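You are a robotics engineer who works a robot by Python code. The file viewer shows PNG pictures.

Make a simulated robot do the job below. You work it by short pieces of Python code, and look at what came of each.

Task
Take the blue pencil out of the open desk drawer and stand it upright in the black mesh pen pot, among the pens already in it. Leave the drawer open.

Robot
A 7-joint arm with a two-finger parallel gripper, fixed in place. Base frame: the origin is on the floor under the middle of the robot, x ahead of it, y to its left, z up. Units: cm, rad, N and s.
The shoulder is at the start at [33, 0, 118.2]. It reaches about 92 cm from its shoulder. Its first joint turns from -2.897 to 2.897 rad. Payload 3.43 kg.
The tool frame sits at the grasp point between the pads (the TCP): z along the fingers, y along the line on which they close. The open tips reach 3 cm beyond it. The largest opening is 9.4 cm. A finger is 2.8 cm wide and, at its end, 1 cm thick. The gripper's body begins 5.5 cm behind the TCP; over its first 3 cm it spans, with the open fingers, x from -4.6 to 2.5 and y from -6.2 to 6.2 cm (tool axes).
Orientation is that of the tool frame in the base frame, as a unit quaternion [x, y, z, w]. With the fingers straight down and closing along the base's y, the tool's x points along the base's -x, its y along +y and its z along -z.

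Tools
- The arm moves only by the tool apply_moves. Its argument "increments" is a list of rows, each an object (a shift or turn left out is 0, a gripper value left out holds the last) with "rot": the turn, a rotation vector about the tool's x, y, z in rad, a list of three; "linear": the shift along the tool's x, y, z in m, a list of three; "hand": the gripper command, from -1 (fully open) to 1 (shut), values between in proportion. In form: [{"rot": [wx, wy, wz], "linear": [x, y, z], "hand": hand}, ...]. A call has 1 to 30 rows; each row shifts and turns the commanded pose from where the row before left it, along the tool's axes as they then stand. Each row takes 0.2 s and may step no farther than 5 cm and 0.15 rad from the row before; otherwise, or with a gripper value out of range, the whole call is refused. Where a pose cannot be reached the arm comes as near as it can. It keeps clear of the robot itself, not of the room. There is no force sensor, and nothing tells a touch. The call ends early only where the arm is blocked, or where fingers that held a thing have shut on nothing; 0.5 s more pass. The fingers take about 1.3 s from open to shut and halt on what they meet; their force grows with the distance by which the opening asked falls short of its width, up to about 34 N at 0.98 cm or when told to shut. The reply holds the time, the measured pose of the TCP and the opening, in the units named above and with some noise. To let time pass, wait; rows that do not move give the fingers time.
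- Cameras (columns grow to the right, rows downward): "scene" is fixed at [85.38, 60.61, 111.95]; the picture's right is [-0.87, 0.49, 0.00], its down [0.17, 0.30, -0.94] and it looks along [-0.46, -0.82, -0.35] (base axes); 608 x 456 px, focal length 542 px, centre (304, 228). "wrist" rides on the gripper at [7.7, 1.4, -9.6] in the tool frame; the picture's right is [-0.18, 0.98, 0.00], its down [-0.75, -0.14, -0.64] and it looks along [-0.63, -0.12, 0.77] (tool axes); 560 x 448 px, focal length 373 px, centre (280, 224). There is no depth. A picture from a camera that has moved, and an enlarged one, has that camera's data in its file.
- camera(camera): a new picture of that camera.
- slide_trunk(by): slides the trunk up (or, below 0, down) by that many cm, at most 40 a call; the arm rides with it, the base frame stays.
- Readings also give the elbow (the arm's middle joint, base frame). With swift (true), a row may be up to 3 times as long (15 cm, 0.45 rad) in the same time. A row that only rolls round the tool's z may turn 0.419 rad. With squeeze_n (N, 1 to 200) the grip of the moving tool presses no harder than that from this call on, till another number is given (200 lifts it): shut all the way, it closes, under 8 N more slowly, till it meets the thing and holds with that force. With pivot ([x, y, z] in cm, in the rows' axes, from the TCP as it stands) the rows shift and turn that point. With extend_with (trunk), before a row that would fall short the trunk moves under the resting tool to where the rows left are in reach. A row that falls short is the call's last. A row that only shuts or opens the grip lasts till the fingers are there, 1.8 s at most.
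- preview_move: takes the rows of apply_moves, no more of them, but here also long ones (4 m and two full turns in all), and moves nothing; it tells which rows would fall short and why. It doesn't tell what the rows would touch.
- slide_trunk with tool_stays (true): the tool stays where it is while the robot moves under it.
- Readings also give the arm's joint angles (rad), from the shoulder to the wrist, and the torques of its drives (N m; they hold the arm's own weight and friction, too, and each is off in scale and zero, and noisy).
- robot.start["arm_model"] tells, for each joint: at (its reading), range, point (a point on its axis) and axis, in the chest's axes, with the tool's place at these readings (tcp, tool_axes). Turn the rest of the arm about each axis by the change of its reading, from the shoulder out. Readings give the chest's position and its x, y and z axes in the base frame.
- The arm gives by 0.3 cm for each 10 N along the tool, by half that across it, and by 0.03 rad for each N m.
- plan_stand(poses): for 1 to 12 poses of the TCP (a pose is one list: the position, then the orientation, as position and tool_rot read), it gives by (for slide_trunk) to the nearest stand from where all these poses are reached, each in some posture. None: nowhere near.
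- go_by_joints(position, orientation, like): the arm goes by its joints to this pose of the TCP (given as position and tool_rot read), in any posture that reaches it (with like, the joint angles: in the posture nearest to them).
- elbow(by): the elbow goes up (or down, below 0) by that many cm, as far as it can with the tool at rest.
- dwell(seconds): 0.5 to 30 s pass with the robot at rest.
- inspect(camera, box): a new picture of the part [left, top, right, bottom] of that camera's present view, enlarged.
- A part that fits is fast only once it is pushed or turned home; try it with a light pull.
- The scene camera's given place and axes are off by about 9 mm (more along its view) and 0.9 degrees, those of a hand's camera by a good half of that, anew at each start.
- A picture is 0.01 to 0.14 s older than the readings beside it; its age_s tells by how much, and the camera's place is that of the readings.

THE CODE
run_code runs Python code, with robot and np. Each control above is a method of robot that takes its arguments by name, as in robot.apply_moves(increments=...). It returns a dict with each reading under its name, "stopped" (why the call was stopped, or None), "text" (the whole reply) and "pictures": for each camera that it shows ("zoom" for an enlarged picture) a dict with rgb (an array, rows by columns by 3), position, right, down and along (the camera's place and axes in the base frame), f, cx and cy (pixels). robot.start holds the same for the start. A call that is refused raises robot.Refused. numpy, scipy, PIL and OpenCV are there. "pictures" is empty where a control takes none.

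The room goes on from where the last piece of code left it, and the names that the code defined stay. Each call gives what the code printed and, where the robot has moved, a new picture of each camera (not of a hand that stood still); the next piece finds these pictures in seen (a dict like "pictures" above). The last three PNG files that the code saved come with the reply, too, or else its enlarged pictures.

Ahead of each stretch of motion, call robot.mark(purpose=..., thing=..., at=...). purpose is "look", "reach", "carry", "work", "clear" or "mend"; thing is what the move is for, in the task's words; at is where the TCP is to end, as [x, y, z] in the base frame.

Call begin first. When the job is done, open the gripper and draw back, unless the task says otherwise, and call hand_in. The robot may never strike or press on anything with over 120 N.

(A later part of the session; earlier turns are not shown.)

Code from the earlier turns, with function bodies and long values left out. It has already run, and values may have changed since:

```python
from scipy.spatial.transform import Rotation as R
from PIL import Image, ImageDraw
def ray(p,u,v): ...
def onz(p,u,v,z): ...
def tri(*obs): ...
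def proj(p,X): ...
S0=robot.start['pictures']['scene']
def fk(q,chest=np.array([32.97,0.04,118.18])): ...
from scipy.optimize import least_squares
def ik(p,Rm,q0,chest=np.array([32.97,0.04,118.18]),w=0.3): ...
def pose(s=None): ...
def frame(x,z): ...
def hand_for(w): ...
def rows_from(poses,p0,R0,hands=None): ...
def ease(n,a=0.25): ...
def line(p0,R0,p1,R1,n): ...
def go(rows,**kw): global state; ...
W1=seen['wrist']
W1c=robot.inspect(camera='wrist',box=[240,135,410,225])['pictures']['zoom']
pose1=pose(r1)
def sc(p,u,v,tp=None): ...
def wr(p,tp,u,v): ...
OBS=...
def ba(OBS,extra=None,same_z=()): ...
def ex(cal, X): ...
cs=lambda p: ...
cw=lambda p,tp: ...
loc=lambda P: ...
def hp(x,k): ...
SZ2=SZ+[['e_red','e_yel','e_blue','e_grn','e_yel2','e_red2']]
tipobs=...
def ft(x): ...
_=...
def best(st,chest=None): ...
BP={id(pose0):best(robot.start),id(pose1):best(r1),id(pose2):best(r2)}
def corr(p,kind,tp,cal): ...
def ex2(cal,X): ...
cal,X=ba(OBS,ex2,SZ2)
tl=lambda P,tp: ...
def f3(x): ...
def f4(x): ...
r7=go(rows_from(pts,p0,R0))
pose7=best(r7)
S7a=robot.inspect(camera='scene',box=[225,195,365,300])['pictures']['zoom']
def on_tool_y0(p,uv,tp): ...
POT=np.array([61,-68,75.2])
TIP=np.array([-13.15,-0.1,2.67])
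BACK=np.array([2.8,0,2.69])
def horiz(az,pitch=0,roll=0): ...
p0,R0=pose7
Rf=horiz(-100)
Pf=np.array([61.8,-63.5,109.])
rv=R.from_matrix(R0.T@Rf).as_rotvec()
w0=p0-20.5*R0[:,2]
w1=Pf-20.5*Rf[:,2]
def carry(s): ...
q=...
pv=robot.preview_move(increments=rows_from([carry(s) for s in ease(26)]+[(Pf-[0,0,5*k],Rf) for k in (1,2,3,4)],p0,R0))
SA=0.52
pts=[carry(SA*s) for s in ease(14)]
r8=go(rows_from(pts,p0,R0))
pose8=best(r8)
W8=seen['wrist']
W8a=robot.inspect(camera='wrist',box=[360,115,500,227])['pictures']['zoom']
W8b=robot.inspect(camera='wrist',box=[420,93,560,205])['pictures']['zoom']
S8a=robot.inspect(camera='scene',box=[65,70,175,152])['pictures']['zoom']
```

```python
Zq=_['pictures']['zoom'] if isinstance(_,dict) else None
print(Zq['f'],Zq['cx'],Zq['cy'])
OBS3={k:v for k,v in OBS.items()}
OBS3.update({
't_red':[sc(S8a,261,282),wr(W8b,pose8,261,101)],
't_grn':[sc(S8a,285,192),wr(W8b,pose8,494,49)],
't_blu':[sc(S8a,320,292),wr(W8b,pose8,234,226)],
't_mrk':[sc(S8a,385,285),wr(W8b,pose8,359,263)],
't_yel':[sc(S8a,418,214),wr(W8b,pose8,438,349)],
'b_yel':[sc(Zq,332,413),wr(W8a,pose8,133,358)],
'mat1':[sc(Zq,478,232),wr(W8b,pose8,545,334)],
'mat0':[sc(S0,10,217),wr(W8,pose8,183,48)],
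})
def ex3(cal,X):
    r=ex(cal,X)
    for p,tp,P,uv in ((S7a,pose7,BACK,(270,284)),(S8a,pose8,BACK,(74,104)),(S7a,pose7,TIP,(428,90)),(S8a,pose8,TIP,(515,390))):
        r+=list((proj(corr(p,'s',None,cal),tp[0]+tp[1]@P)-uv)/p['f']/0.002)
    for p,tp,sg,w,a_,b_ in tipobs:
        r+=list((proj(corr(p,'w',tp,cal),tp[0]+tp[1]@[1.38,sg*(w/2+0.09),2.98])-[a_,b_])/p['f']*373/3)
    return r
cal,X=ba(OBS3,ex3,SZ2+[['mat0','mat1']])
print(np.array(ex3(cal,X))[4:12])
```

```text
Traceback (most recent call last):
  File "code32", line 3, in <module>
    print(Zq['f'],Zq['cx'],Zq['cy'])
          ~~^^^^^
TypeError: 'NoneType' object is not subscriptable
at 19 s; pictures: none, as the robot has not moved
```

```python
Zq=robot.inspect(camera='scene',box=[85,100,186,190])['pictures']['zoom']
OBS3={k:v for k,v in OBS.items()}
OBS3.update({
't_red':[sc(S8a,261,282),wr(W8b,pose8,261,101)],
't_grn':[sc(S8a,285,192),wr(W8b,pose8,494,49)],
't_blu':[sc(S8a,320,292),wr(W8b,pose8,234,226)],
't_mrk':[sc(S8a,385,285),wr(W8b,pose8,359,263)],
't_yel':[sc(S8a,418,214),wr(W8b,pose8,438,349)],
'b_yel':[sc(Zq,332,413),wr(W8a,pose8,133,358)],
'mat1':[sc(Zq,478,232),wr(W8b,pose8,545,334)],
'mat0':[sc(S0,10,217),wr(W8,pose8,183,48)],
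})
def ex3(cal,X):
    r=ex(cal,X)
    for p,tp,P,uv in ((S7a,pose7,BACK,(270,284)),(S8a,pose8,BACK,(74,104)),(S7a,pose7,TIP,(428,90)),(S8a,pose8,TIP,(515,390))):
        r+=list((proj(corr(p,'s',None,cal),tp[0]+tp[1]@P)-uv)/p['f']/0.002)
    for p,tp,sg,w,a_,b_ in tipobs:
        r+=list((proj(corr(p,'w',tp,cal),tp[0]+tp[1]@[1.38,sg*(w/2+0.09),2.98])-[a_,b_])/p['f']*373/3)
    return r
cal,X=ba(OBS3,ex3,SZ2+[['mat0','mat1']])
print(np.array(ex3(cal,X))[4:12])
```

```text
cost 20.32354291731909 204
cal [0.0024, 0.5636, -0.0371, 0.0215, 0.0069, 0.0165, -0.3247, -0.0862, -0.0092, 0.0016, -0.0045, 0.0005, 2.4523, -6.4286, 3.974, 2.1829]
sd [0.1432, 0.1581, 0.1341, 0.0016, 0.0016, 0.0011, 0.052, 0.0279, 0.0692, 0.0008, 0.0011, 0.0024, 0.0838, 0.0794, 0.0542, 0.0345]
folder [81.97 -5.11 75.33] [0.08 0.13 0.15]
paper [84.31 -9.39 76.57] [0.09 0.14 0.15]
Adn [ 64.8  -16.6   58.97] [0.07 0.12 0.17]
Adf [ 60.64 -20.87  58.97] [0.1  0.17 0.17]
Alf [ 58.21 -18.46  58.97] [0.1  0.16 0.17]
Aln [ 62.32 -14.18  58.97] [0.08 0.14 0.17]
Bdf [ 66.23 -15.21  58.96] [0.07 0.12 0.17]
Blf [ 63.91 -12.79  58.98] [0.07 0.11 0.17]
Bdn [ 70.42 -10.88  58.97] [0.06 0.11 0.17]
Cdf [71.93 -9.5  58.97] [0.06 0.11 0.17]
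redtip [42.53  1.65 57.9 ] [0.12 0.12 0.15]
yeltip [44.46 -0.42 57.92] [0.12 0.1  0.15]
red2tip [52.43 -8.11 57.89] [0.08 0.14 0.15]
usbr1 [42.45 -3.58 57.89] [0.15 0.16 0.22]
usbr2 [41.61 -4.43 57.9 ] [0.16 0.16 0.22]
usbk1 [ 51.32 -12.23  57.88] [0.12 0.19 0.22]
e_red [53.7  12.86 58.02] [0.1  0.05 0.21]
e_yel [55.67 10.92 58.02] [0.08 0.04 0.21]
e_blue [57.65  8.93 58.02] [0.06 0.05 0.21]
e_grn [59.63  6.96 58.01] [0.05 0.06 0.21]
e_yel2 [61.63  4.97 58.01] [0.04 0.08 0.21]
e_red2 [63.59  3.04 58.01] [0.04 0.09 0.21]
t_red [ 65.76 -65.42  89.84] [0.1  0.46 0.25]
t_grn [ 63.85 -69.09  92.8 ] [0.14 0.61 0.26]
t_blu [ 64.08 -62.08  89.88] [0.11 0.39 0.24]
t_mrk [ 60.79 -66.66  89.13] [0.15 0.47 0.25]
t_yel [ 60.21 -61.27  92.81] [0.15 0.41 0.22]
b_yel [ 61.23 -63.24  75.83] [0.12 0.31 0.26]
mat1 [ 44.8  -98.58  75.47] [0.19 0.51 0.19]
mat0 [ 88.72 -51.14  75.47] [0.1  0.15 0.18]
[-0.27 -0.12 -0.27  0.47  0.05 -0.05 -0.19  0.89]
at 19 s; pictures: 061_zoom.png
```

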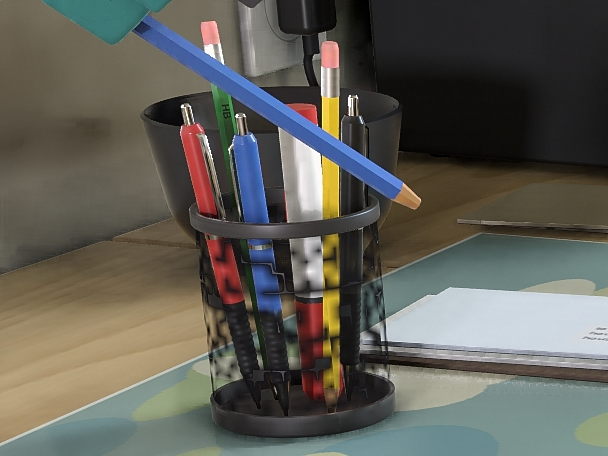

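```python
th=np.linspace(0,2*np.pi,720)
def circ(cx,cy,r,z): return np.c_[cx+r*np.cos(th),cy+r*np.sin(th),np.full_like(th,z)]
def projN(p,P):
    d=P-p['position'];z=d@p['along'];return np.c_[p['cx']+p['f']*(d@p['right'])/z,p['cy']+p['f']*(d@p['down'])/z]
cS=cs(Zq);cW=cw(W8a,pose8)
pts_={'top':[(cS,189,208),(cS,380,203),(cW,509,250),(cW,492,175),(cW,360,69),(cW,440,367)],
 'toplow':[(cS,285,238),(cS,220,233),(cW,275,185),(cW,292,265),(cW,345,340),(cW,290,115)],
 'base':[(cS,305,437),(cS,213,417),(cS,396,402),(cW,48,280),(cW,75,375),(cW,130,422),(cW,70,212)],
 'basetop':[(cS,211,398),(cS,395,385),(cS,305,417)]}
def mod(x): return {'top':circ(x[0],x[1],x[2],x[3]),'toplow':circ(x[0],x[1],x[2],x[3]-x[4]),'base':circ(x[0],x[1],x[5],x[6]),'basetop':circ(x[0],x[1],x[5],x[6]+x[7])}
def fp(x):
    m=mod(x);return [np.min(np.linalg.norm(projN(p,m[k])-[a_,b_],axis=1)) for k,v_ in pts_.items() for p,a_,b_ in v_]
s=least_squares(fp,[61.7,-65,4.1,84.5,0.6,4.1,75.5,0.8],diff_step=1e-3);print(s.x,s.fun)
PX=s.x;PC=np.array([PX[0],PX[1],0])
pens={'red':(onz(cW,126,250,75.9),X['t_red'],0.55),'blu':(onz(cW,106,302,75.9),X['t_blu'],0.55),'yel':(X['b_yel'],X['t_yel'],0.4),
 'mrk':(tri((cS,317,392),(cW,192,312))[0],X['t_mrk'],0.85),'grn':(tri((cS,267,365),(cW,197,237))[0],X['t_grn'],0.4),
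 'blk':(onz(cS,350,398,75.9),onz(cS,353,96,89.85),0.55)}
for k,(b_,t_,r_) in pens.items():
    print(k,'bottom',b_-PC,'top',t_-PC,'r',np.linalg.norm((t_-PC)[:2]).round(2),'az',np.degrees(np.arctan2(*(t_-PC)[1::-1])).round())
def overlay(pic,cam,name,extra=()):
    im=Image.fromarray(pic['rgb']).resize((pic['rgb'].shape[1]*2,pic['rgb'].shape[0]*2));dr=ImageDraw.Draw(im)
    for k,m in mod(PX).items(): dr.line([tuple(q_) for q_ in 2*projN(cam,m)],fill=(0,255,0))
    for k,(b_,t_,r_) in pens.items(): dr.line([tuple(2*proj(cam,b_)),tuple(2*proj(cam,t_))],fill=(255,0,255))
    for b_,t_ in extra: dr.line([tuple(2*proj(cam,b_)),tuple(2*proj(cam,t_))],fill=(0,255,255))
    im.save(name)
overlay(Zq,cS,'o1.png');overlay(W8a,cW,'o2.png')
```

```text
[ 61.97 -65.3    4.13  85.01   0.48   4.08  75.47   0.91] [1.92 0.69 0.32 0.62 1.28 0.45 0.13 2.33 0.28 1.09 0.44 0.37 0.94 0.78
 0.19 0.46 0.39 2.33 0.8  0.62 0.16 0.64]
red bottom [ 2.04 -0.1  75.9 ] top [ 3.79 -0.12 89.84] r 3.8 az -2.0
blu bottom [ 1.21  1.8  75.9 ] top [ 2.11  3.22 89.88] r 3.85 az 57.0
yel bottom [-0.74  2.06 75.83] top [-1.76  4.03 92.81] r 4.4 az 114.0
mrk bottom [-0.8  -0.86 76.08] top [-1.18 -1.35 89.13] r 1.8 az -131.0
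grn bottom [ 1.28 -1.31 77.5 ] top [ 1.88 -3.79 92.8 ] r 4.23 az -64.0
blk bottom [-1.99  0.18 75.9 ] top [-3.31  0.43 89.85] r 3.34 az 173.0
at 19 s; pictures: o1.png, o2.png
```

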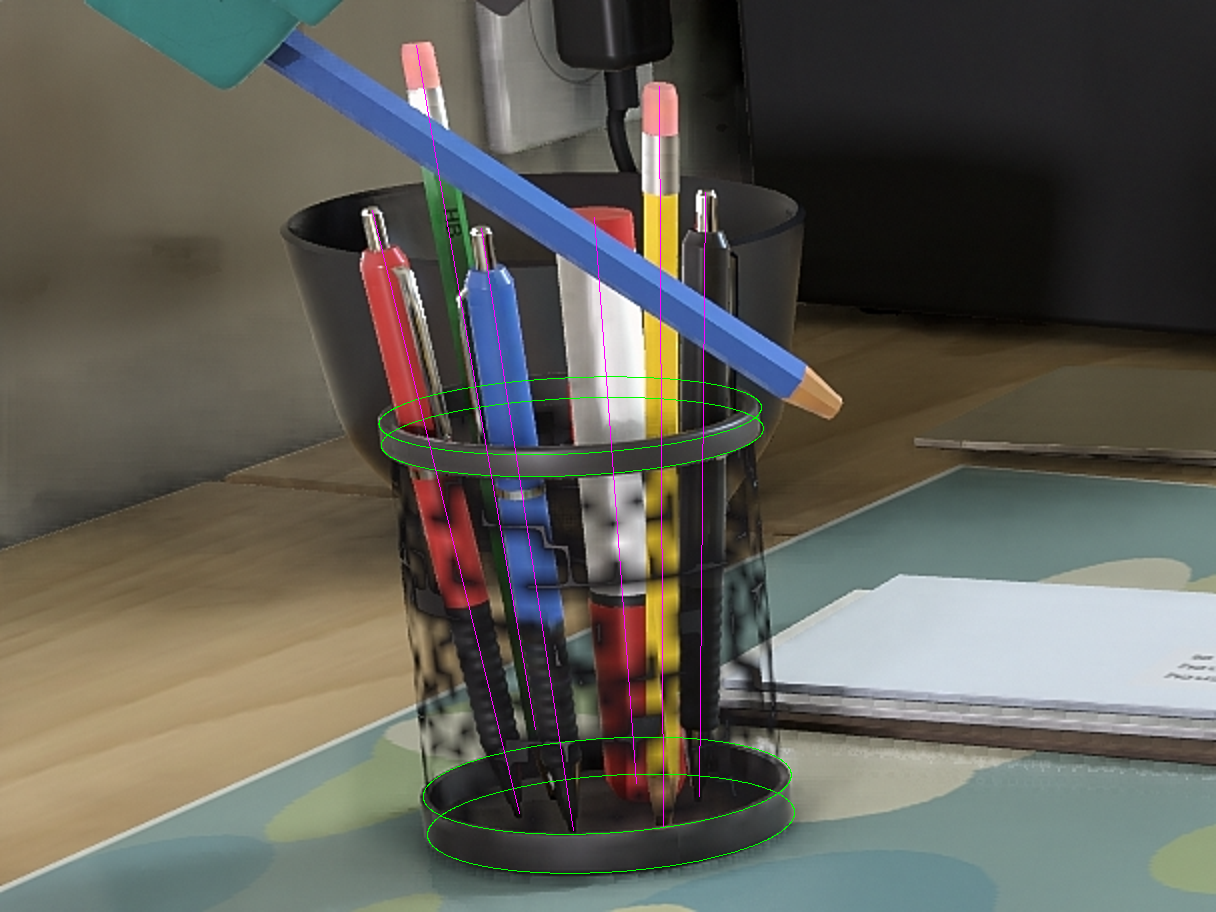

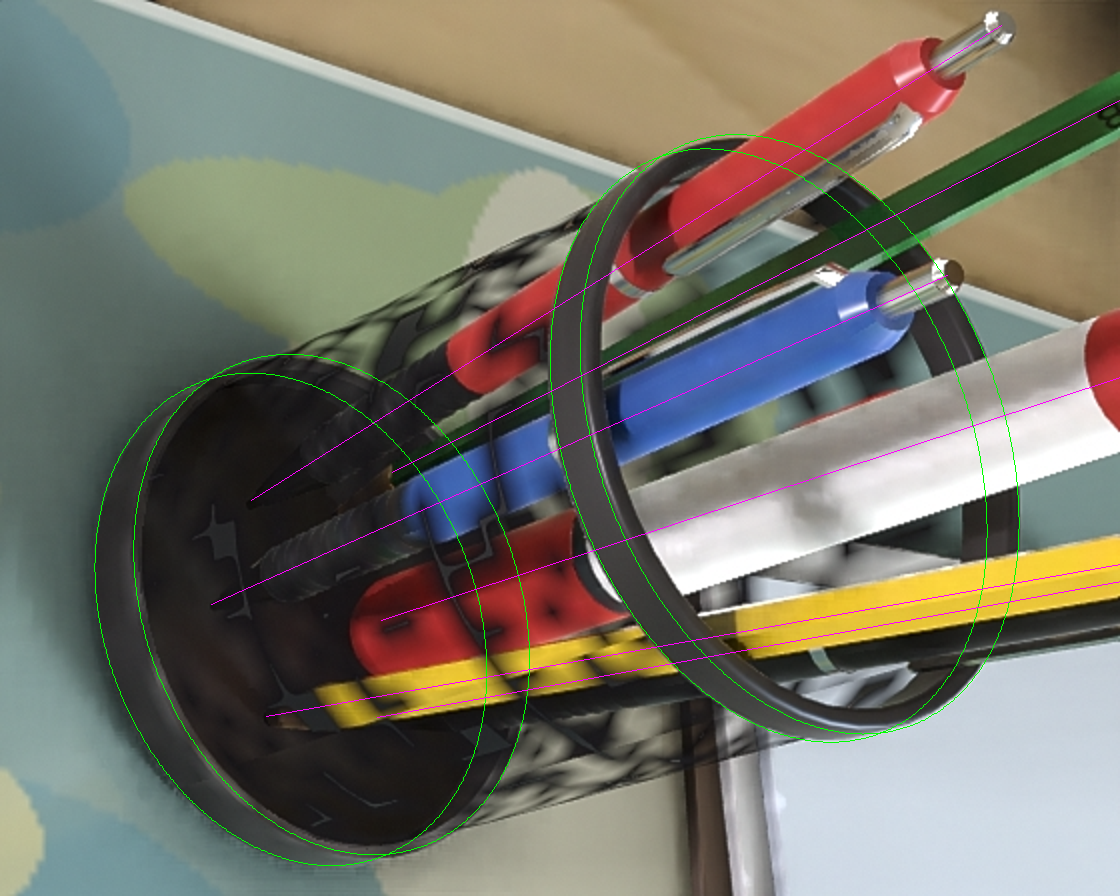

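```python
def on_tool_x(p,uv,tp,x):
    o,d_=ray(p,*uv);o=tl(o,tp);d_=tp[1].T@d_;return o+d_*(x-o[0])/d_[0]
for uv in ((228,35),(300,25),(320,37),(335,75),(352,146),(402,151),(432,255)):
    print(uv,on_tool_x(cw(W1c,pose1),uv,pose1,1.3)-[0,2.39/2,0])
def finger_pts(w):
    P=[]
    for z,t in ((3.0,0.1),(3.0,0.4),(3.0,0.75),(2.9,0.92),(2.7,1.0),(2.3,1.03),(1.8,1.05),(1.2,1.05),(0.7,1.05),(0.6,1.4),(0,1.45),(-1,1.45),(-2,1.45),(-3,1.45)):
        for x in np.linspace(-1.4,1.4,9):
            for sg in(1,-1): P.append([x,sg*(w/2+t),z])
        for t2 in (0.1,0.5):
            for sg in(1,-1): P.append([-1.4,sg*(w/2+t2),z])
    return np.array(P)
def segd(P,a_,b_):
    d_=b_-a_;L=np.linalg.norm(d_);d_=d_/L;t=(P-a_)@d_;rad=np.linalg.norm(P-a_-t[:,None]*d_,axis=1);return t,rad,L
def cyl(P,a_,b_,r_):
    t,rad,L=segd(P,a_,b_);dr=rad-r_;dt=np.maximum(t-L,-t)
    return np.where((dr>0)&(dt>0),np.hypot(dr,dt),np.maximum(dr,dt)).min()
def obst():
    O={}
    for k,(b_,t_,r_) in pens.items():
        d_=(t_-b_)/np.linalg.norm(t_-b_)
        if k in('red','blu','blk'): O[k]=(b_+1.5*d_,t_-0.95*d_,r_);O[k+'c']=(b_,t_,0.23)
        else: O[k]=(b_,t_,r_)
    return O
def place(gaz,lean,rrim,drop,az=None):
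    g_=np.array([np.cos(np.radians(gaz)),np.sin(np.radians(gaz)),0]);ax=g_*np.sin(np.radians(lean))+np.array([0,0,np.cos(np.radians(lean))])
    az=gaz-180 if az is None else az
    Rm=frame(np.cross([0,0,1],[np.cos(np.radians(az)),np.sin(np.radians(az)),0]),ax);zt=np.cross(Rm[:,0],ax);Rm=frame(ax,zt)
    rimp=PC+g_*rrim+[0,0,85.0];tip=rimp-ax*((85.0-75.85)/ax[2]-drop)
    return tip-Rm@TIP,Rm,tip
for lean in (0,6,9,12,15):
  for drop in (0,0.7,1.5,2.5):
    bst=None
    for gaz in np.arange(76,92,1.):
        T,Rm,tip=place(gaz,lean,3.2,drop);F=T+finger_pts(1.25)@Rm.T
        cl={k:round(cyl(F,*o),2) for k,o in obst().items()};m=min(cl.values())
        if bst is None or m>bst[0]: bst=(m,gaz,cl,T,Rm,tip)
    m,gaz,cl,T,Rm,tip=bst;Pn=tip+np.outer(np.linspace(0.8,16,40),Rm[:,0])
    q,e_=ik(T,Rm,np.array([1.3,1.6,-2.3,1.1,-2.8,1.5,2.3]),w=0.05)
    print(lean,drop,'gaz',gaz,'finger clr',m,'pencil clr',round(min(cyl(Pn,*o) for o in obst().values())-0.38,2),'tip r',np.linalg.norm((tip-PC)[:2]).round(2),'wrist z',(T-20.5*Rm[:,2])[2].round(1),q,round(e_,2),fk(q)[2][3].round())
```

```text
(228, 35) [1.3  0.09 3.17]
(300, 25) [1.3  0.88 3.11]
(320, 37) [1.3  1.06 2.74]
(335, 75) [1.3  1.11 1.84]
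(352, 146) [1.3  1.09 0.43]
(402, 151) [1.3  1.51 0.2 ]
(432, 255) [ 1.3   1.48 -1.44]
0 0 gaz 90.0 finger clr -0.2 pencil clr 0.4 tip r 3.2 wrist z 89.0 [ 1.28  1.65 -2.5   1.45 -2.86  1.56  2.47] 0.0 [ 46. -35. 118.]
0 0.7 gaz 91.0 finger clr -0.19 pencil clr 0.35 tip r 3.2 wrist z 89.7 [ 1.28  1.67 -2.52  1.47 -2.86  1.55  2.49] 0.0 [ 46. -35. 119.]
0 1.5 gaz 77.0 finger clr -0.0 pencil clr 0.19 tip r 3.2 wrist z 90.5 [ 1.26  1.59 -2.34  1.27 -2.76  1.67  2.3 ] 0.0 [ 47. -34. 116.]
0 2.5 gaz 77.0 finger clr 0.22 pencil clr 0.19 tip r 3.2 wrist z 91.5 [ 1.26  1.61 -2.34  1.3  -2.75  1.67  2.29] 0.0 [ 47. -35. 117.]
6 0 gaz 91.0 finger clr -0.24 pencil clr -0.01 tip r 2.24 wrist z 86.5 [ 1.22  1.62 -2.57  1.4  -2.86  1.63  2.53] 1.09 [ 48. -34. 117.]
6 0.7 gaz 85.0 finger clr -0.25 pencil clr 0.25 tip r 2.31 wrist z 87.2 [ 1.23  1.59 -2.49  1.35 -2.86  1.68  2.45] 0.0 [ 47. -34. 116.]
6 1.5 gaz 76.0 finger clr -0.01 pencil clr -0.09 tip r 2.4 wrist z 88.0 [ 1.21  1.54 -2.37  1.21 -2.81  1.74  2.32] 0.0 [ 48. -34. 114.]
6 2.5 gaz 77.0 finger clr 0.15 pencil clr -0.01 tip r 2.5 wrist z 89.0 [ 1.22  1.57 -2.38  1.26 -2.81  1.75  2.32] 0.0 [ 48. -34. 115.]
9 0 gaz 85.0 finger clr -0.27 pencil clr 0.2 tip r 1.75 wrist z 85.2 [ 1.19  1.56 -2.54  1.29 -2.86  1.71  2.49] 0.0 [ 49. -34. 115.]
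9 0.7 gaz 85.0 finger clr -0.22 pencil clr 0.21 tip r 1.86 wrist z 85.9 [ 1.2   1.57 -2.53  1.31 -2.86  1.71  2.48] 0.0 [ 49. -34. 115.]
9 1.5 gaz 82.0 finger clr 0.03 pencil clr 0.13 tip r 1.99 wrist z 86.7 [ 1.21  1.56 -2.47  1.29 -2.86  1.74  2.42] 0.0 [ 48. -34. 115.]
9 2.5 gaz 82.0 finger clr 0.14 pencil clr 0.17 tip r 2.14 wrist z 87.7 [ 1.22  1.59 -2.46  1.33 -2.86  1.75  2.41] 0.0 [ 48. -34. 116.]
12 0 gaz 85.0 finger clr -0.17 pencil clr 0.29 tip r 1.26 wrist z 83.9 [ 1.16  1.53 -2.57  1.25 -2.86  1.74  2.5 ] 0.4 [ 50. -33. 114.]
12 0.7 gaz 85.0 finger clr -0.09 pencil clr 0.29 tip r 1.4 wrist z 84.6 [ 1.17  1.55 -2.57  1.27 -2.86  1.74  2.5 ] 0.23 [ 49. -33. 114.]
12 1.5 gaz 85.0 finger clr 0.01 pencil clr 0.3 tip r 1.57 wrist z 85.4 [ 1.17  1.57 -2.57  1.3  -2.86  1.75  2.5 ] 0.04 [ 49. -33. 115.]
12 2.5 gaz 82.0 finger clr 0.31 pencil clr 0.23 tip r 1.77 wrist z 86.3 [ 1.18  1.57 -2.5   1.29 -2.86  1.78  2.44] 0.0 [ 49. -33. 115.]
15 0 gaz 85.0 finger clr -0.07 pencil clr 0.42 tip r 0.75 wrist z 82.6 [ 1.14  1.51 -2.57  1.2  -2.86  1.76  2.5 ] 1.32 [ 50. -33. 113.]
15 0.7 gaz 85.0 finger clr 0.04 pencil clr 0.42 tip r 0.93 wrist z 83.2 [ 1.14  1.52 -2.57  1.23 -2.86  1.78  2.5 ] 1.16 [ 50. -33. 113.]
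15 1.5 gaz 85.0 finger clr 0.17 pencil clr 0.42 tip r 1.14 wrist z 84.0 [ 1.15  1.54 -2.57  1.26 -2.86  1.79  2.5 ] 0.96 [ 50. -33. 114.]
15 2.5 gaz 82.0 finger clr 0.51 pencil clr 0.32 tip r 1.4 wrist z 85.0 [ 1.15  1.54 -2.55  1.25 -2.86  1.81  2.47] 0.0 [ 50. -33. 114.]
at 19 s; pictures: none, as the robot has not moved
```

```python
def finger_pts(w):
    P=[]
    for z,t in ((3.0,0.1),(3.0,0.4),(3.0,0.85),(2.9,0.98),(2.65,1.06),(2.3,1.1),(1.8,1.1),(1.2,1.1),(0.4,1.1),(0.2,1.5),(-1,1.5),(-2,1.5),(-3,1.5)):
        for x in np.linspace(-1.4,1.4,9):
            for sg in(1,-1): P.append([x,sg*(w/2+t),z])
    return np.array(P)
def place2(tipxy,rimaz,rrim,drop,az):
    rimp=PC+rrim*np.array([np.cos(np.radians(rimaz)),np.sin(np.radians(rimaz)),0])+[0,0,85.0]
    tip=PC+[tipxy[0],tipxy[1],75.85+drop];ax=rimp-tip;ax/=np.linalg.norm(ax)
    y=np.array([np.sin(np.radians(az)),-np.cos(np.radians(az)),0]);Rm=frame(ax,np.cross(ax,y))
    return tip-Rm@TIP,Rm,tip
def evalp(T,Rm,tip,w=1.25):
    F=T+finger_pts(w)@Rm.T;O=obst();Pn=tip+np.outer(np.linspace(0.8,16,30),Rm[:,0])
    return min(cyl(F,*O[k]) for k in('blu','bluc','yel')),min(cyl(Pn,*O[k]) for k in('blu','yel','mrk'))-0.38
def search(drops,maxlean=13.5,azs=(-95,-100,-105)):
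  out={}
  for drop in drops:
    for az in azs:
        bst=None
        for tx in np.arange(-0.2,0.7,0.2):
          for ty in np.arange(0.8,2.1,0.15):
            for ra in np.arange(78,90,1.5):
                T,Rm,tip=place2((tx,ty),ra,3.2,drop,az);ln=np.degrees(np.arccos(Rm[2,0]))
                if ln>maxlean: continue
                fc,pc=evalp(T,Rm,tip);m=min(fc,pc+0.1)
                if bst is None or m>bst[0]: bst=(m,fc,pc,tx,ty,ra,ln,T,Rm,tip)
        q,e_=ik(bst[7],bst[8],np.array([1.3,1.6,-2.3,1.1,-2.8,1.5,2.3]),w=0.05)
        print(drop,az,np.array(bst[1:7]),q,round(e_,2));out[drop,az]=bst
  return out
opts=search((1.0,1.5,2.0))
```

```text
1.0 -95 [-0.02  0.29  0.2   1.25 84.   13.37] [ 1.16  1.55 -2.57  1.27 -2.86  1.76  2.5 ] 0.56
1.0 -100 [ 0.02  0.32  0.2   1.25 88.5  13.47] [ 1.17  1.51 -2.51  1.22 -2.86  1.79  2.49] 0.0
1.0 -105 [ 0.12  0.32  0.2   1.25 88.5  13.47] [ 1.17  1.48 -2.43  1.14 -2.86  1.82  2.43] 0.0
1.5 -95 [ 0.05  0.38  0.    1.4  85.5  13.29] [ 1.16  1.56 -2.57  1.29 -2.86  1.77  2.49] 0.41
1.5 -100 [ 0.08  0.14  0.4   1.4  88.5  13.43] [ 1.18  1.53 -2.5   1.25 -2.86  1.8   2.51] 0.0
1.5 -105 [ 0.18  0.31  0.2   1.4  88.5  13.26] [ 1.18  1.49 -2.43  1.17 -2.86  1.83  2.43] 0.0
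2.0 -95 [ 0.29  0.33  0.    1.55 79.5  13.37] [ 1.16  1.57 -2.57  1.29 -2.86  1.76  2.44] 0.02
2.0 -100 [ 0.28  0.22 -0.2   1.55 85.5  13.38] [ 1.17  1.53 -2.5   1.23 -2.86  1.8   2.4 ] 0.0
2.0 -105 [ 0.28  0.2  -0.2   1.55 88.5  13.17] [ 1.17  1.5  -2.43  1.17 -2.86  1.84  2.37] 0.0
at 19 s; pictures: none, as the robot has not moved
```

```python
Tf,Rf,tipf=place2((0.1,1.5),87,3.2,1.7,-103);print(Tf,tipf,evalp(Tf,Rf,tipf),evalp(Tf,Rf,tipf,0.64))
p0,R0=pose8
rv=R.from_matrix(R0.T@Rf).as_rotvec();print(np.linalg.norm(rv))
t0=p0+R0@TIP;t3=np.array([tipf[0],tipf[1],87.5]);t1=np.array([63.0,-49,95.]);t2=np.array([62.2,-62.5,98.])
def carry2(s):
    t=(1-s)**3*t0+3*s*(1-s)**2*t1+3*s*s*(1-s)*t2+s**3*t3
    k=min(1,s/0.8);k=k*(1.5-0.5*k*k) if k<1 else 1
    Rm=R0@R.from_rotvec(rv*k).as_matrix();return t-Rm@TIP,Rm
pts=[carry2(s) for s in ease(23)]
q=np.array(r8['joint angles'])
for p,Rm in pts:
    q,e_=ik(p,Rm,q);print(p,'tip',p+Rm@TIP-PC,np.array(evalp(p,Rm,p+Rm@TIP,0.64)),q,round(e_,2),fk(q)[2][3].round())
rows=rows_from(pts,p0,R0);print(max(np.linalg.norm(r['rot']) for r in rows),max(np.linalg.norm(r['linear']) for r in rows))
print(robot.preview_move(increments=rows_from(pts+[(Tf+[0,0,k],Rf) for k in (7,4,2,0,-1)],p0,R0))['text'])
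```

```text
[ 62.67 -58.32  89.78] [ 62.07 -63.8   77.55] (np.float64(0.1574029215193321), np.float64(0.3754222232688703)) (np.float64(0.2410653537218005), np.float64(0.3754222232688703))
1.4179113377821537
[ 71.4  -36.58 100.09] tip [ 0.38 26.85 90.36] [24.5 22.3] [ 1.66  1.57 -1.61  2.15 -2.59  1.5   0.84] 0.0 [ 33. -37. 118.]
[ 71.21 -37.1  100.5 ] tip [ 0.41 26.36 90.57] [24.04 21.79] [ 1.66  1.57 -1.61  2.16 -2.62  1.51  0.86] 0.0 [ 33. -37. 118.]
[ 70.89 -37.96 101.17] tip [ 0.45 25.54 90.92] [23.31 20.95] [ 1.67  1.56 -1.61  2.16 -2.67  1.54  0.9 ] 0.0 [ 33. -37. 118.]
[ 70.4  -39.14 102.07] tip [ 0.5  24.38 91.39] [22.36 19.76] [ 1.68  1.56 -1.61  2.17 -2.74  1.58  0.95] 0.0 [ 33. -37. 117.]
[ 69.73 -40.6  103.13] tip [ 0.55 22.86 91.96] [21.25 18.24] [ 1.69  1.55 -1.61  2.18 -2.83  1.63  1.01] 0.0 [ 32. -37. 117.]
[ 68.88 -42.29 104.29] tip [ 0.6  21.   92.61] [20.08 16.41] [ 1.66  1.66 -1.71  2.17 -2.86  1.67  1.24] 0.0 [ 33. -37. 121.]
[ 67.97 -43.97 105.3 ] tip [ 0.62 19.05 93.22] [19.05 14.53] [ 1.6   1.79 -1.83  2.13 -2.86  1.72  1.47] 0.0 [ 36. -36. 125.]
[ 67.08 -45.54 106.09] tip [ 0.63 17.12 93.73] [18.18 12.7 ] [ 1.54  1.86 -1.93  2.09 -2.86  1.77  1.65] 0.0 [ 38. -36. 127.]
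[ 66.24 -47.02 106.68] tip [ 0.62 15.22 94.13] [17.43 10.94] [ 1.5   1.89 -2.    2.04 -2.86  1.83  1.79] 0.0 [ 39. -35. 128.]
[ 65.47 -48.42 107.04] tip [ 0.59 13.37 94.42] [16.74  9.26] [ 1.46  1.9  -2.05  1.98 -2.86  1.88  1.9 ] 0.0 [ 40. -35. 128.]
[ 64.79 -49.75 107.19] tip [ 0.55 11.59 94.58] [16.06  7.67] [ 1.43  1.89 -2.1   1.92 -2.86  1.92  1.98] 0.0 [ 41. -35. 128.]
[ 64.2  -51.01 107.14] tip [ 0.51  9.89 94.58] [15.35  6.18] [ 1.41  1.88 -2.13  1.86 -2.86  1.96  2.05] 0.0 [ 42. -35. 128.]
[ 63.72 -52.22 106.9 ] tip [ 0.45  8.3  94.43] [14.6   4.79] [ 1.39  1.87 -2.15  1.79 -2.86  1.97  2.11] 0.0 [ 43. -35. 127.]
[ 63.34 -53.38 106.48] tip [ 0.4   6.83 94.11] [13.77  3.52] [ 1.37  1.85 -2.18  1.73 -2.86  1.98  2.15] 0.0 [ 43. -35. 126.]
[ 63.06 -54.48 105.89] tip [ 0.34  5.5  93.59] [12.87  2.39] [ 1.36  1.83 -2.2   1.67 -2.86  1.98  2.19] 0.0 [ 44. -35. 126.]
[ 62.88 -55.52 105.13] tip [ 0.28  4.32 92.88] [11.86  1.52] [ 1.35  1.81 -2.22  1.62 -2.86  1.96  2.22] 0.0 [ 44. -35. 125.]
[ 62.8  -56.5  104.19] tip [ 0.22  3.32 91.95] [10.73  1.27] [ 1.33  1.79 -2.25  1.58 -2.86  1.94  2.24] 0.0 [ 44. -35. 124.]
[ 62.75 -57.28 103.08] tip [ 0.18  2.54 90.85] [9.48 1.42] [ 1.32  1.78 -2.27  1.54 -2.86  1.91  2.26] 0.0 [ 45. -35. 123.]
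[ 62.72 -57.78 102.02] tip [ 0.14  2.04 89.78] [8.34 1.53] [ 1.31  1.76 -2.29  1.5  -2.86  1.9   2.27] 0.0 [ 45. -35. 123.]
[ 62.7  -58.07 101.08] tip [ 0.12  1.75 88.85] [7.36 1.45] [ 1.3   1.74 -2.31  1.48 -2.86  1.89  2.29] 0.0 [ 46. -35. 122.]
[ 62.68 -58.23 100.35] tip [ 0.11  1.59 88.12] [6.62 1.41] [ 1.29  1.73 -2.32  1.46 -2.86  1.88  2.3 ] 0.0 [ 46. -35. 121.]
[ 62.68 -58.3   99.89] tip [ 0.1   1.52 87.66] [6.16 1.4 ] [ 1.29  1.72 -2.33  1.45 -2.86  1.88  2.3 ] 0.0 [ 46. -35. 121.]
[ 62.67 -58.32  99.73] tip [ 0.1  1.5 87.5] [6.   1.38] [ 1.28  1.72 -2.33  1.45 -2.86  1.87  2.31] 0.0 [ 46. -35. 121.]
0.14331010780524644 0.022231965639245236
every row is in reach
at 19 s; pictures: scene, wrist
```

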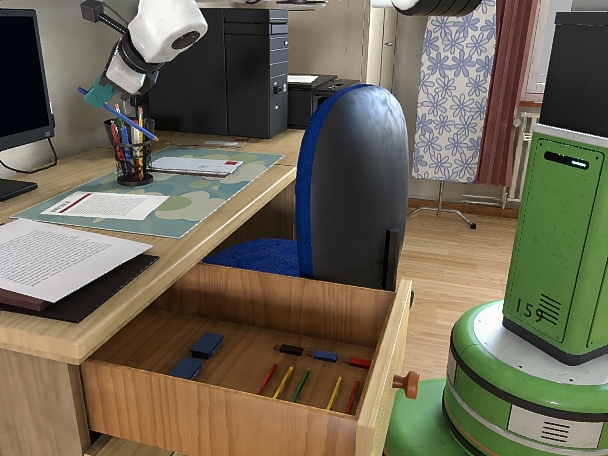

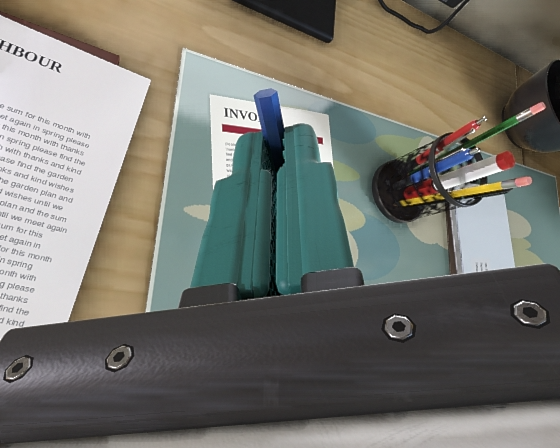

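```python
SB=0.70
pts=[carry2(SB*s) for s in ease(18,0.2)]
rows=rows_from(pts,p0,R0);print(max(np.linalg.norm(r['rot']) for r in rows))
cmd9=pts[-1]
robot.mark(purpose='carry',thing='blue pencil',at=pts[-1][0].tolist())
r9=go(rows);pose9=best(r9);BP[id(pose9)]=pose9;print(pose9[0],pts[-1][0],R.from_matrix(pose9[1].T@pts[-1][1]).as_rotvec().round(4).tolist(),'tip',pose9[0]+pose9[1]@TIP-PC)
S9a=robot.inspect(camera='scene',box=[50,55,230,190])['pictures']['zoom']
overlay(S9a,cs(S9a),'o1.png',[(pose9[0]+pose9[1]@TIP,pose9[0]+pose9[1]@BACK)])
```

```text
0.125296104052945
t: 23.4
position: [63.19, -54.41, 106.0]
tool_rot: [0.393, -0.491, 0.494, 0.601]
grip_width: 0.64
joint angles: [1.285, 1.885, -2.309, 1.648, -2.742, 1.944, 2.281]
joint torques: [-1.31, 18.24, 6.89, -3.53, -0.82, 0.98, -0.15]
elbow: [45.59, -33.61, 127.25]
joints allow a turn about the tool's z of: [0.698, -5.411]
trunk travel left (down, up): [-37.7, 23.3]
chest position: [33.0, -0.05, 118.32]
chest axes: [[1.0, 0.0, -0.0002], [0.0, 1.0, 0.0001], [0.0002, -0.0001, 1.0]]
[ 63.13 -54.36 105.92] [ 63.07 -54.43 105.92] [0.0053, -0.0003, 0.0062] tip [ 0.31  5.64 93.62]
at 23 s; pictures: scene, wrist, o1.png
```

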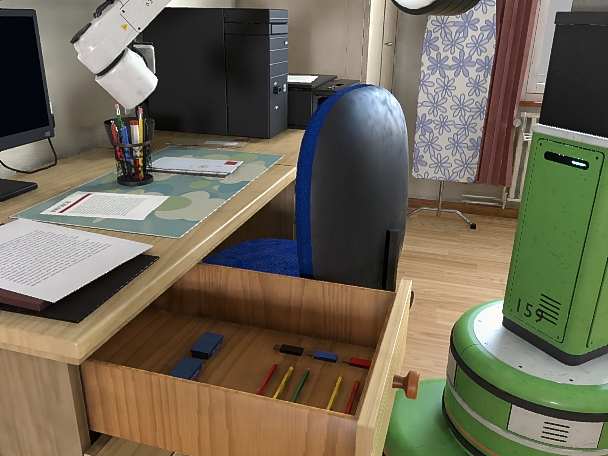

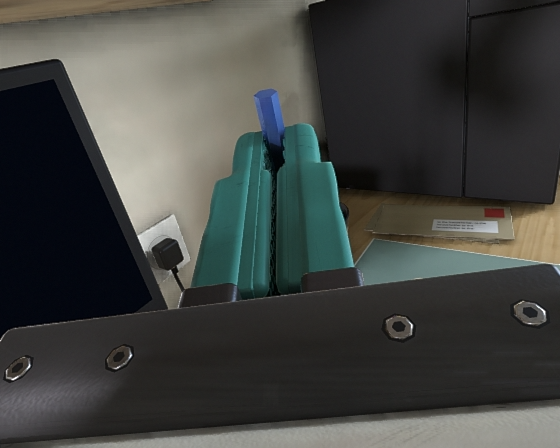

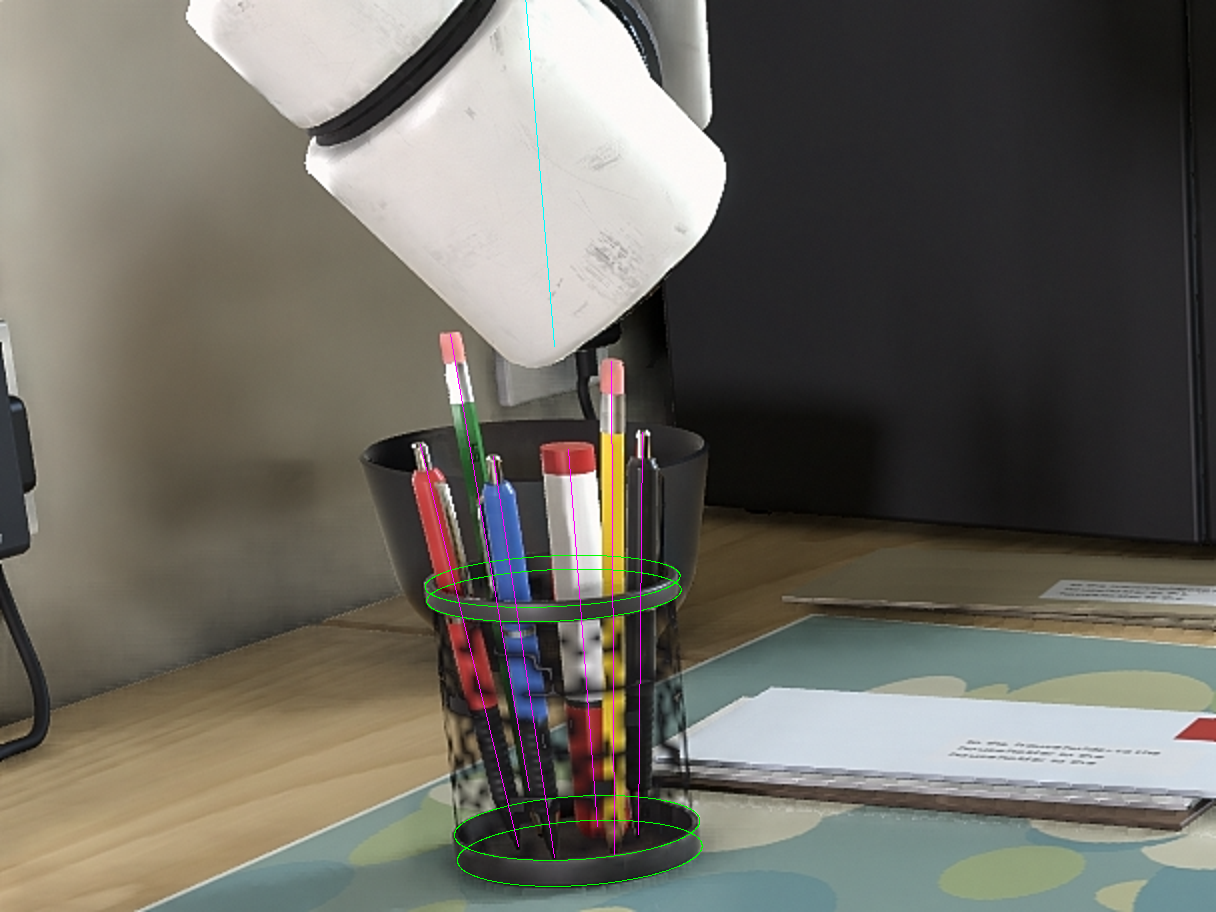

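```python
wc=pose9[0]-20.5*pose9[1][:,2];o,d_=ray(cs(S9a),265,183);lp=o+d_*((wc-o)[:2]@d_[:2])/(d_[:2]@d_[:2]);print('wrist',wc,'lowest',lp)
assert wc[2]-lp[2]<8
dense=[carry2(s) for s in np.linspace(SB,1,60)]+[(np.array([Tf[0],Tf[1],z]),Rf) for z in np.linspace(carry2(1)[0][2]-0.1,94.5,40)]
L=np.r_[0,np.cumsum([np.linalg.norm(dense[k+1][0]-dense[k][0]) for k in range(len(dense)-1)])]
pts=[dense[min(len(dense)-1,int(np.searchsorted(L,s*L[-1]-1e-6)))] for s in ease(11)]
robot.mark(purpose='carry',thing='blue pencil',at=pts[-1][0].tolist())
r10=go(rows_from(pts,*cmd9));cmd10=pts[-1];pose10=best(r10);BP[id(pose10)]=pose10;print(pose10[0],pts[-1][0],R.from_matrix(pose10[1].T@pts[-1][1]).as_rotvec().round(4).tolist(),'tip',pose10[0]+pose10[1]@TIP-PC)
W10a=robot.inspect(camera='wrist',box=[150,100,420,316])['pictures']['zoom']
overlay(W10a,cw(W10a,pose10),'o1.png')
```

```text
wrist [ 67.27 -34.75 101.63] lowest [ 67.67 -34.82  96.94]
t: 25.9
position: [62.81, -58.24, 94.51]
tool_rot: [0.38, -0.497, 0.497, 0.601]
grip_width: 0.64
joint angles: [1.239, 1.607, -2.382, 1.337, -2.88, 1.859, 2.353]
joint torques: [-1.28, 19.71, 6.04, -3.43, -0.89, 0.89, -0.02]
elbow: [47.21, -34.16, 116.86]
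joints allow a turn about the tool's z of: [0.524, -5.411]
trunk travel left (down, up): [-37.7, 23.3]
chest position: [33.0, -0.05, 118.32]
chest axes: [[1.0, 0.0, -0.0002], [0.0, 1.0, 0.0001], [0.0002, -0.0001, 1.0]]
[ 62.74 -58.22  94.46] [ 62.67 -58.32  94.5 ] [0.0004, 0.0023, 0.004] tip [ 0.11  1.64 82.22]
at 26 s; pictures: scene, wrist, o1.png
```

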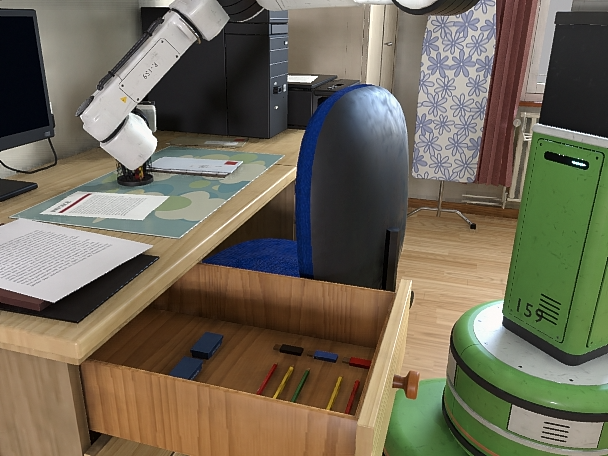

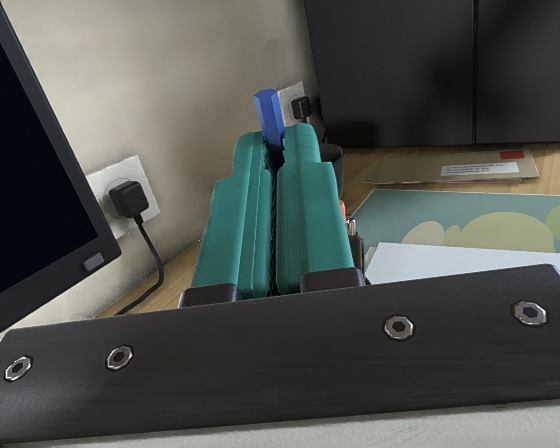

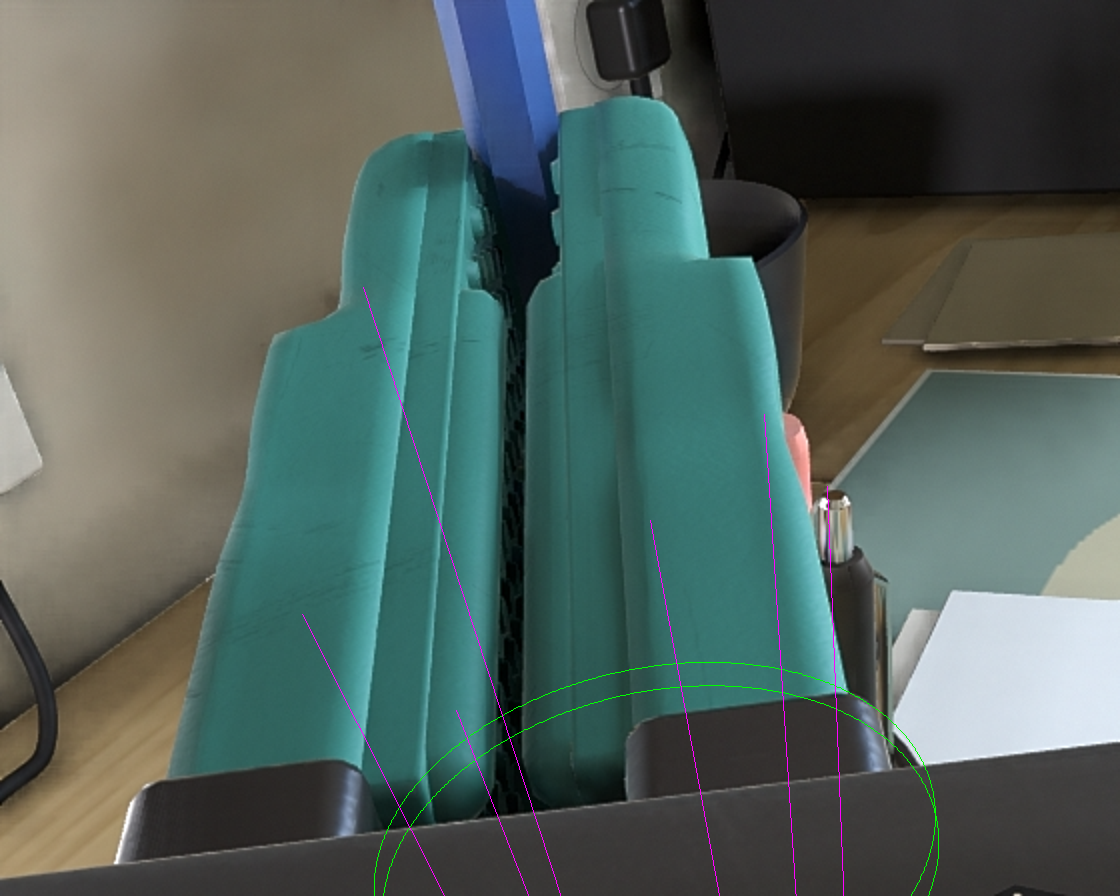

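```python
W10=seen['wrist']
W10b=robot.inspect(camera='wrist',box=[300,180,400,260])['pictures']['zoom']
cam=cw(W10b,pose10)
def pen_overlay(pic,cam,name):
    im=Image.fromarray(pic['rgb']).resize((pic['rgb'].shape[1]*2,pic['rgb'].shape[0]*2));dr=ImageDraw.Draw(im)
    for k,m in mod(PX).items(): dr.line([tuple(q_) for q_ in 2*projN(cam,m)],fill=(0,255,0))
    for k,(b_,t_,r_) in obst().items():
        F_=frame([1,0,0],t_-b_);c_=t_+r_*np.outer(np.cos(th),F_[:,0])+r_*np.outer(np.sin(th),F_[:,1])
        dr.line([tuple(q_) for q_ in 2*projN(cam,c_)],fill=(255,0,255))
        dr.line([tuple(2*proj(cam,b_)),tuple(2*proj(cam,t_))],fill=(255,0,255))
    a_=2*proj(cam,X['mat1']);dr.ellipse([a_[0]-4,a_[1]-4,a_[0]+4,a_[1]+4],outline=(255,0,0))
    im.save(name)
pen_overlay(W10b,cam,'o1.png')
```

```text
at 26 s; pictures: o1.png
```

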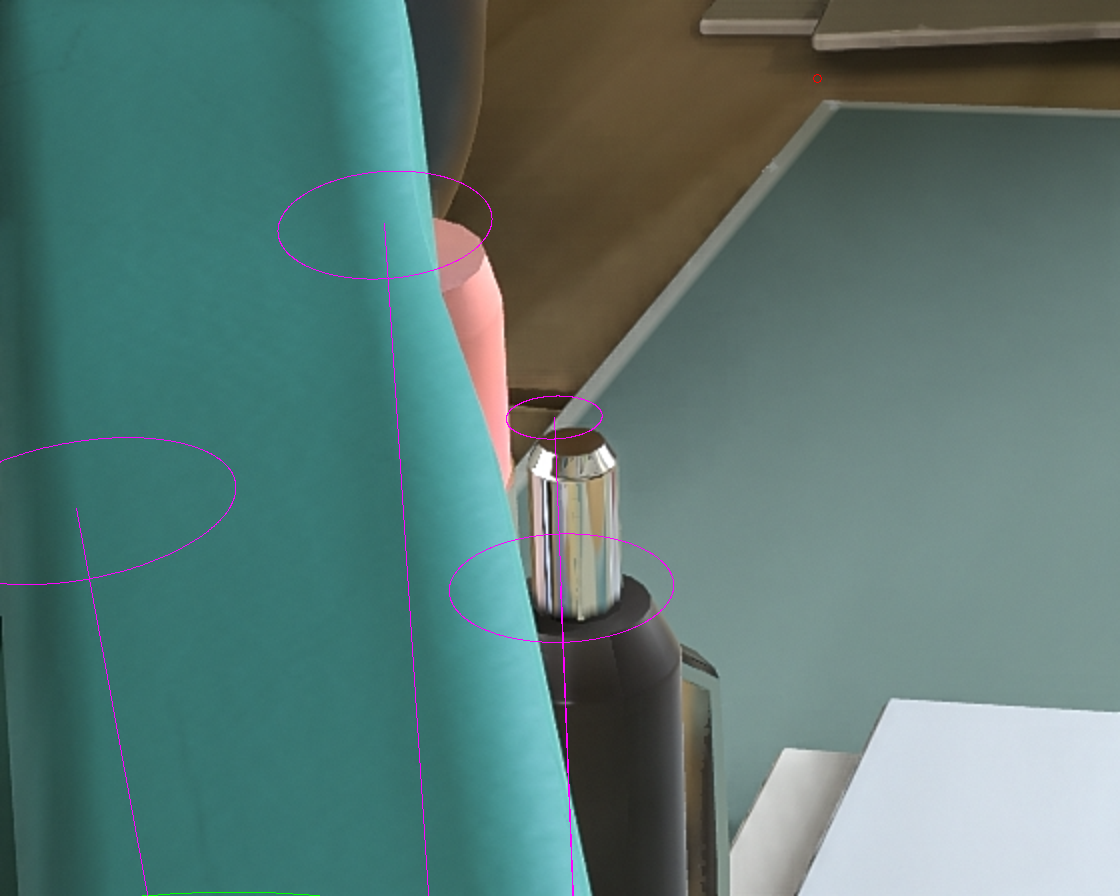

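```python
Xold=X
OBS4={k:list(v) for k,v in OBS3.items()}
OBS4['t_yel'].append(wr(W10b,pose10,204,127.5));OBS4['mat1'].append(wr(W10b,pose10,413,50))
OBS4['t_blk']=[sc(S8a,443,272),wr(W10b,pose10,286,221)]
import io,contextlib
with contextlib.redirect_stdout(io.StringIO()) as bu: cal,X=ba(OBS4,ex3,SZ2+[['mat0','mat1'],['t_red','t_blu','t_blk']])
ls=bu.getvalue().splitlines();print('\n'.join(ls[:2]+ls[-9:]))
cS=cs(Zq);cW=cw(W8a,pose8)
pts_={k:[(cS if p['f']==Zq['f'] else cW,a_,b_) for p,a_,b_ in v_] for k,v_ in pts_.items()}
s=least_squares(fp,PX,diff_step=1e-3);print(PX,s.x,s.cost);PX=s.x;PC=np.array([PX[0],PX[1],0])
sh=X['b_yel']-Xold['b_yel']
for k in pens: pens[k]=(pens[k][0]+sh,X['t_'+k],pens[k][2])
for dz in (2,3,4,4.7,5.2,5.7,6.3):
    T=pose10[0]-[0,0,dz];Rm=pose10[1];tip=T+Rm@TIP;rp=tip+Rm[:,0]*(PX[3]-tip[2])/Rm[2,0]
    print(dz,'tip',tip-PC,'rim r',np.linalg.norm((rp-PC)[:2]).round(2),np.array(evalp(T,Rm,tip,0.64)),{k:round(cyl(T+finger_pts(1.25)@Rm.T,*obst()[k]),2) for k in('blu','bluc','yel')})
print('rim inner',[np.linalg.norm((onz(cW,a_,b_,PX[3])-PC)[:2]).round(2) for a_,b_ in((301,185),(315,250),(420,353))])
```

```text
cost 22.420038684479398 215
cal [0.0292, 0.5809, 0.0082, 0.0226, 0.0075, 0.0165, -0.3387, -0.0775, 0.022, 0.0018, -0.004, 0.0028, 2.4585, -6.4069, 3.9626, 2.1773]
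t_red [ 65.77 -65.44  89.76] [0.09 0.34 0.18]
t_grn [ 63.83 -69.17  92.69] [0.14 0.6  0.26]
t_blu [ 64.07 -62.16  89.76] [0.09 0.31 0.18]
t_mrk [ 60.79 -66.7   89.02] [0.14 0.46 0.24]
t_yel [ 60.13 -61.41  92.62] [0.1  0.37 0.18]
b_yel [ 61.24 -63.27  75.71] [0.11 0.3  0.25]
mat1 [ 44.9  -98.32  75.38] [0.17 0.43 0.18]
mat0 [ 88.78 -51.18  75.37] [0.09 0.14 0.17]
t_blk [ 58.65 -64.79  89.76] [0.11 0.35 0.18]
[ 61.97 -65.3    4.13  85.01   0.48   4.08  75.47   0.91] [ 61.98 -65.33   4.14  84.89   0.46   4.08  75.33   0.93] 11.003646574827208
2 tip [ 0.11  1.67 80.22] rim r 2.72 [0.41 0.57] {'blu': np.float64(2.95), 'bluc': np.float64(2.06), 'yel': np.float64(0.23)}
3 tip [ 0.11  1.67 79.22] rim r 2.95 [0.43 0.48] {'blu': np.float64(1.98), 'bluc': np.float64(1.12), 'yel': np.float64(0.27)}
4 tip [ 0.11  1.67 78.22] rim r 3.17 [0.45 0.4 ] {'blu': np.float64(1.0), 'bluc': np.float64(0.45), 'yel': np.float64(0.33)}
4.7 tip [ 0.11  1.67 77.52] rim r 3.33 [0.48 0.34] {'blu': np.float64(0.34), 'bluc': np.float64(0.47), 'yel': np.float64(0.39)}
5.2 tip [ 0.11  1.67 77.02] rim r 3.44 [0.41 0.3 ] {'blu': np.float64(0.18), 'bluc': np.float64(0.5), 'yel': np.float64(0.43)}
5.7 tip [ 0.11  1.67 76.52] rim r 3.55 [0.43 0.25] {'blu': np.float64(0.21), 'bluc': np.float64(0.53), 'yel': np.float64(0.48)}
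6.3 tip [ 0.11  1.67 75.92] rim r 3.69 [0.45 0.19] {'blu': np.float64(0.25), 'bluc': np.float64(0.57), 'yel': np.float64(0.53)}
rim inner [np.float64(3.74), np.float64(3.74), np.float64(3.77)]
at 26 s; pictures: none, as the robot has not moved
```

```python
Rm=pose10[1];cands={}
for tz in (77.8,77.5,77.2,76.9,76.5,76.0):
    bst=None
    for dx in np.arange(-0.5,0.3,0.05):
        off=Rm[:,0]*(PX[3]-tz)/Rm[2,0];rx=0.11+dx+off[0];ry=np.sqrt(3.3**2-rx**2)
        tip=PC+[0.11+dx,ry-off[1],tz];T=tip-Rm@TIP;fc,pc=evalp(T,Rm,tip,1.22)
        if bst is None or min(fc,pc+0.1)>bst[0]: bst=(min(fc,pc+0.1),fc,pc,dx,T,tip)
    cands[tz]=bst;print(tz,np.array(bst[1:4]),'closed',round(evalp(bst[4],Rm,bst[5],0.64)[0],2),bst[4]-pose10[0],bst[5]-PC)
```

```text
77.8 [0.42 0.31 0.05] closed 0.52 [ 0.05  0.03 -4.42] [ 0.16  1.7  77.8 ]
77.5 [ 0.34  0.28 -0.1 ] closed 0.39 [-0.1  -0.03 -4.72] [ 0.01  1.64 77.5 ]
77.2 [ 0.27  0.15 -0.25] closed 0.28 [-0.25 -0.09 -5.02] [-0.14  1.57 77.2 ]
76.9 [ 0.23  0.15 -0.25] closed 0.24 [-0.25 -0.16 -5.32] [-0.14  1.51 76.9 ]
76.5 [ 0.21  0.12 -0.3 ] closed 0.17 [-0.3  -0.25 -5.72] [-0.19  1.42 76.5 ]
76.0 [ 0.14  0.12 -0.3 ] closed 0.11 [-0.3  -0.36 -6.22] [-0.19  1.3  76.  ]
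at 26 s; pictures: none, as the robot has not moved
```

```python
p0,R0=pose10
way=[(0,0,-0.4),(0,0,-1.3),(0,0,-2.4),(-0.03,0,-3.5),(-0.1,-0.03,-4.4),(-0.17,-0.12,-5.1),(-0.22,-0.21,-5.55),(-0.23,-0.25,-5.72)]
pts=[(p0+np.array(w_),R0) for w_ in way]
robot.mark(purpose='carry',thing='blue pencil',at=pts[-1][0].tolist())
r11=go(rows_from(pts,p0,R0));pose11=best(r11);BP[id(pose11)]=pose11;print(pose11[0],pts[-1][0],R.from_matrix(pose11[1].T@pts[-1][1]).as_rotvec().round(4).tolist(),'tip',pose11[0]+pose11[1]@TIP-PC)
W11a=robot.inspect(camera='wrist',box=[160,30,440,254])['pictures']['zoom']
pen_overlay(W11a,cw(W11a,pose11),'o1.png')
```

```text
t: 28.0
position: [62.6, -58.57, 88.86]
tool_rot: [0.38, -0.497, 0.497, 0.601]
grip_width: 0.64
joint angles: [1.18, 1.485, -2.443, 1.173, -2.88, 1.808, 2.416]
joint torques: [-1.71, 19.86, 5.01, -3.6, -0.89, 1.02, -0.11]
elbow: [49.35, -33.26, 112.35]
joints allow a turn about the tool's z of: [0.524, -5.411]
trunk travel left (down, up): [-37.7, 23.3]
chest position: [33.0, -0.05, 118.32]
chest axes: [[1.0, 0.0, -0.0002], [0.0, 1.0, 0.0001], [0.0002, -0.0001, 1.0]]
[ 62.53 -58.5   88.81] [ 62.51 -58.47  88.74] [-0.0001, 0.0001, -0.0006] tip [-0.09  1.39 76.56]
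at 28 s; pictures: scene, wrist, o1.png
```

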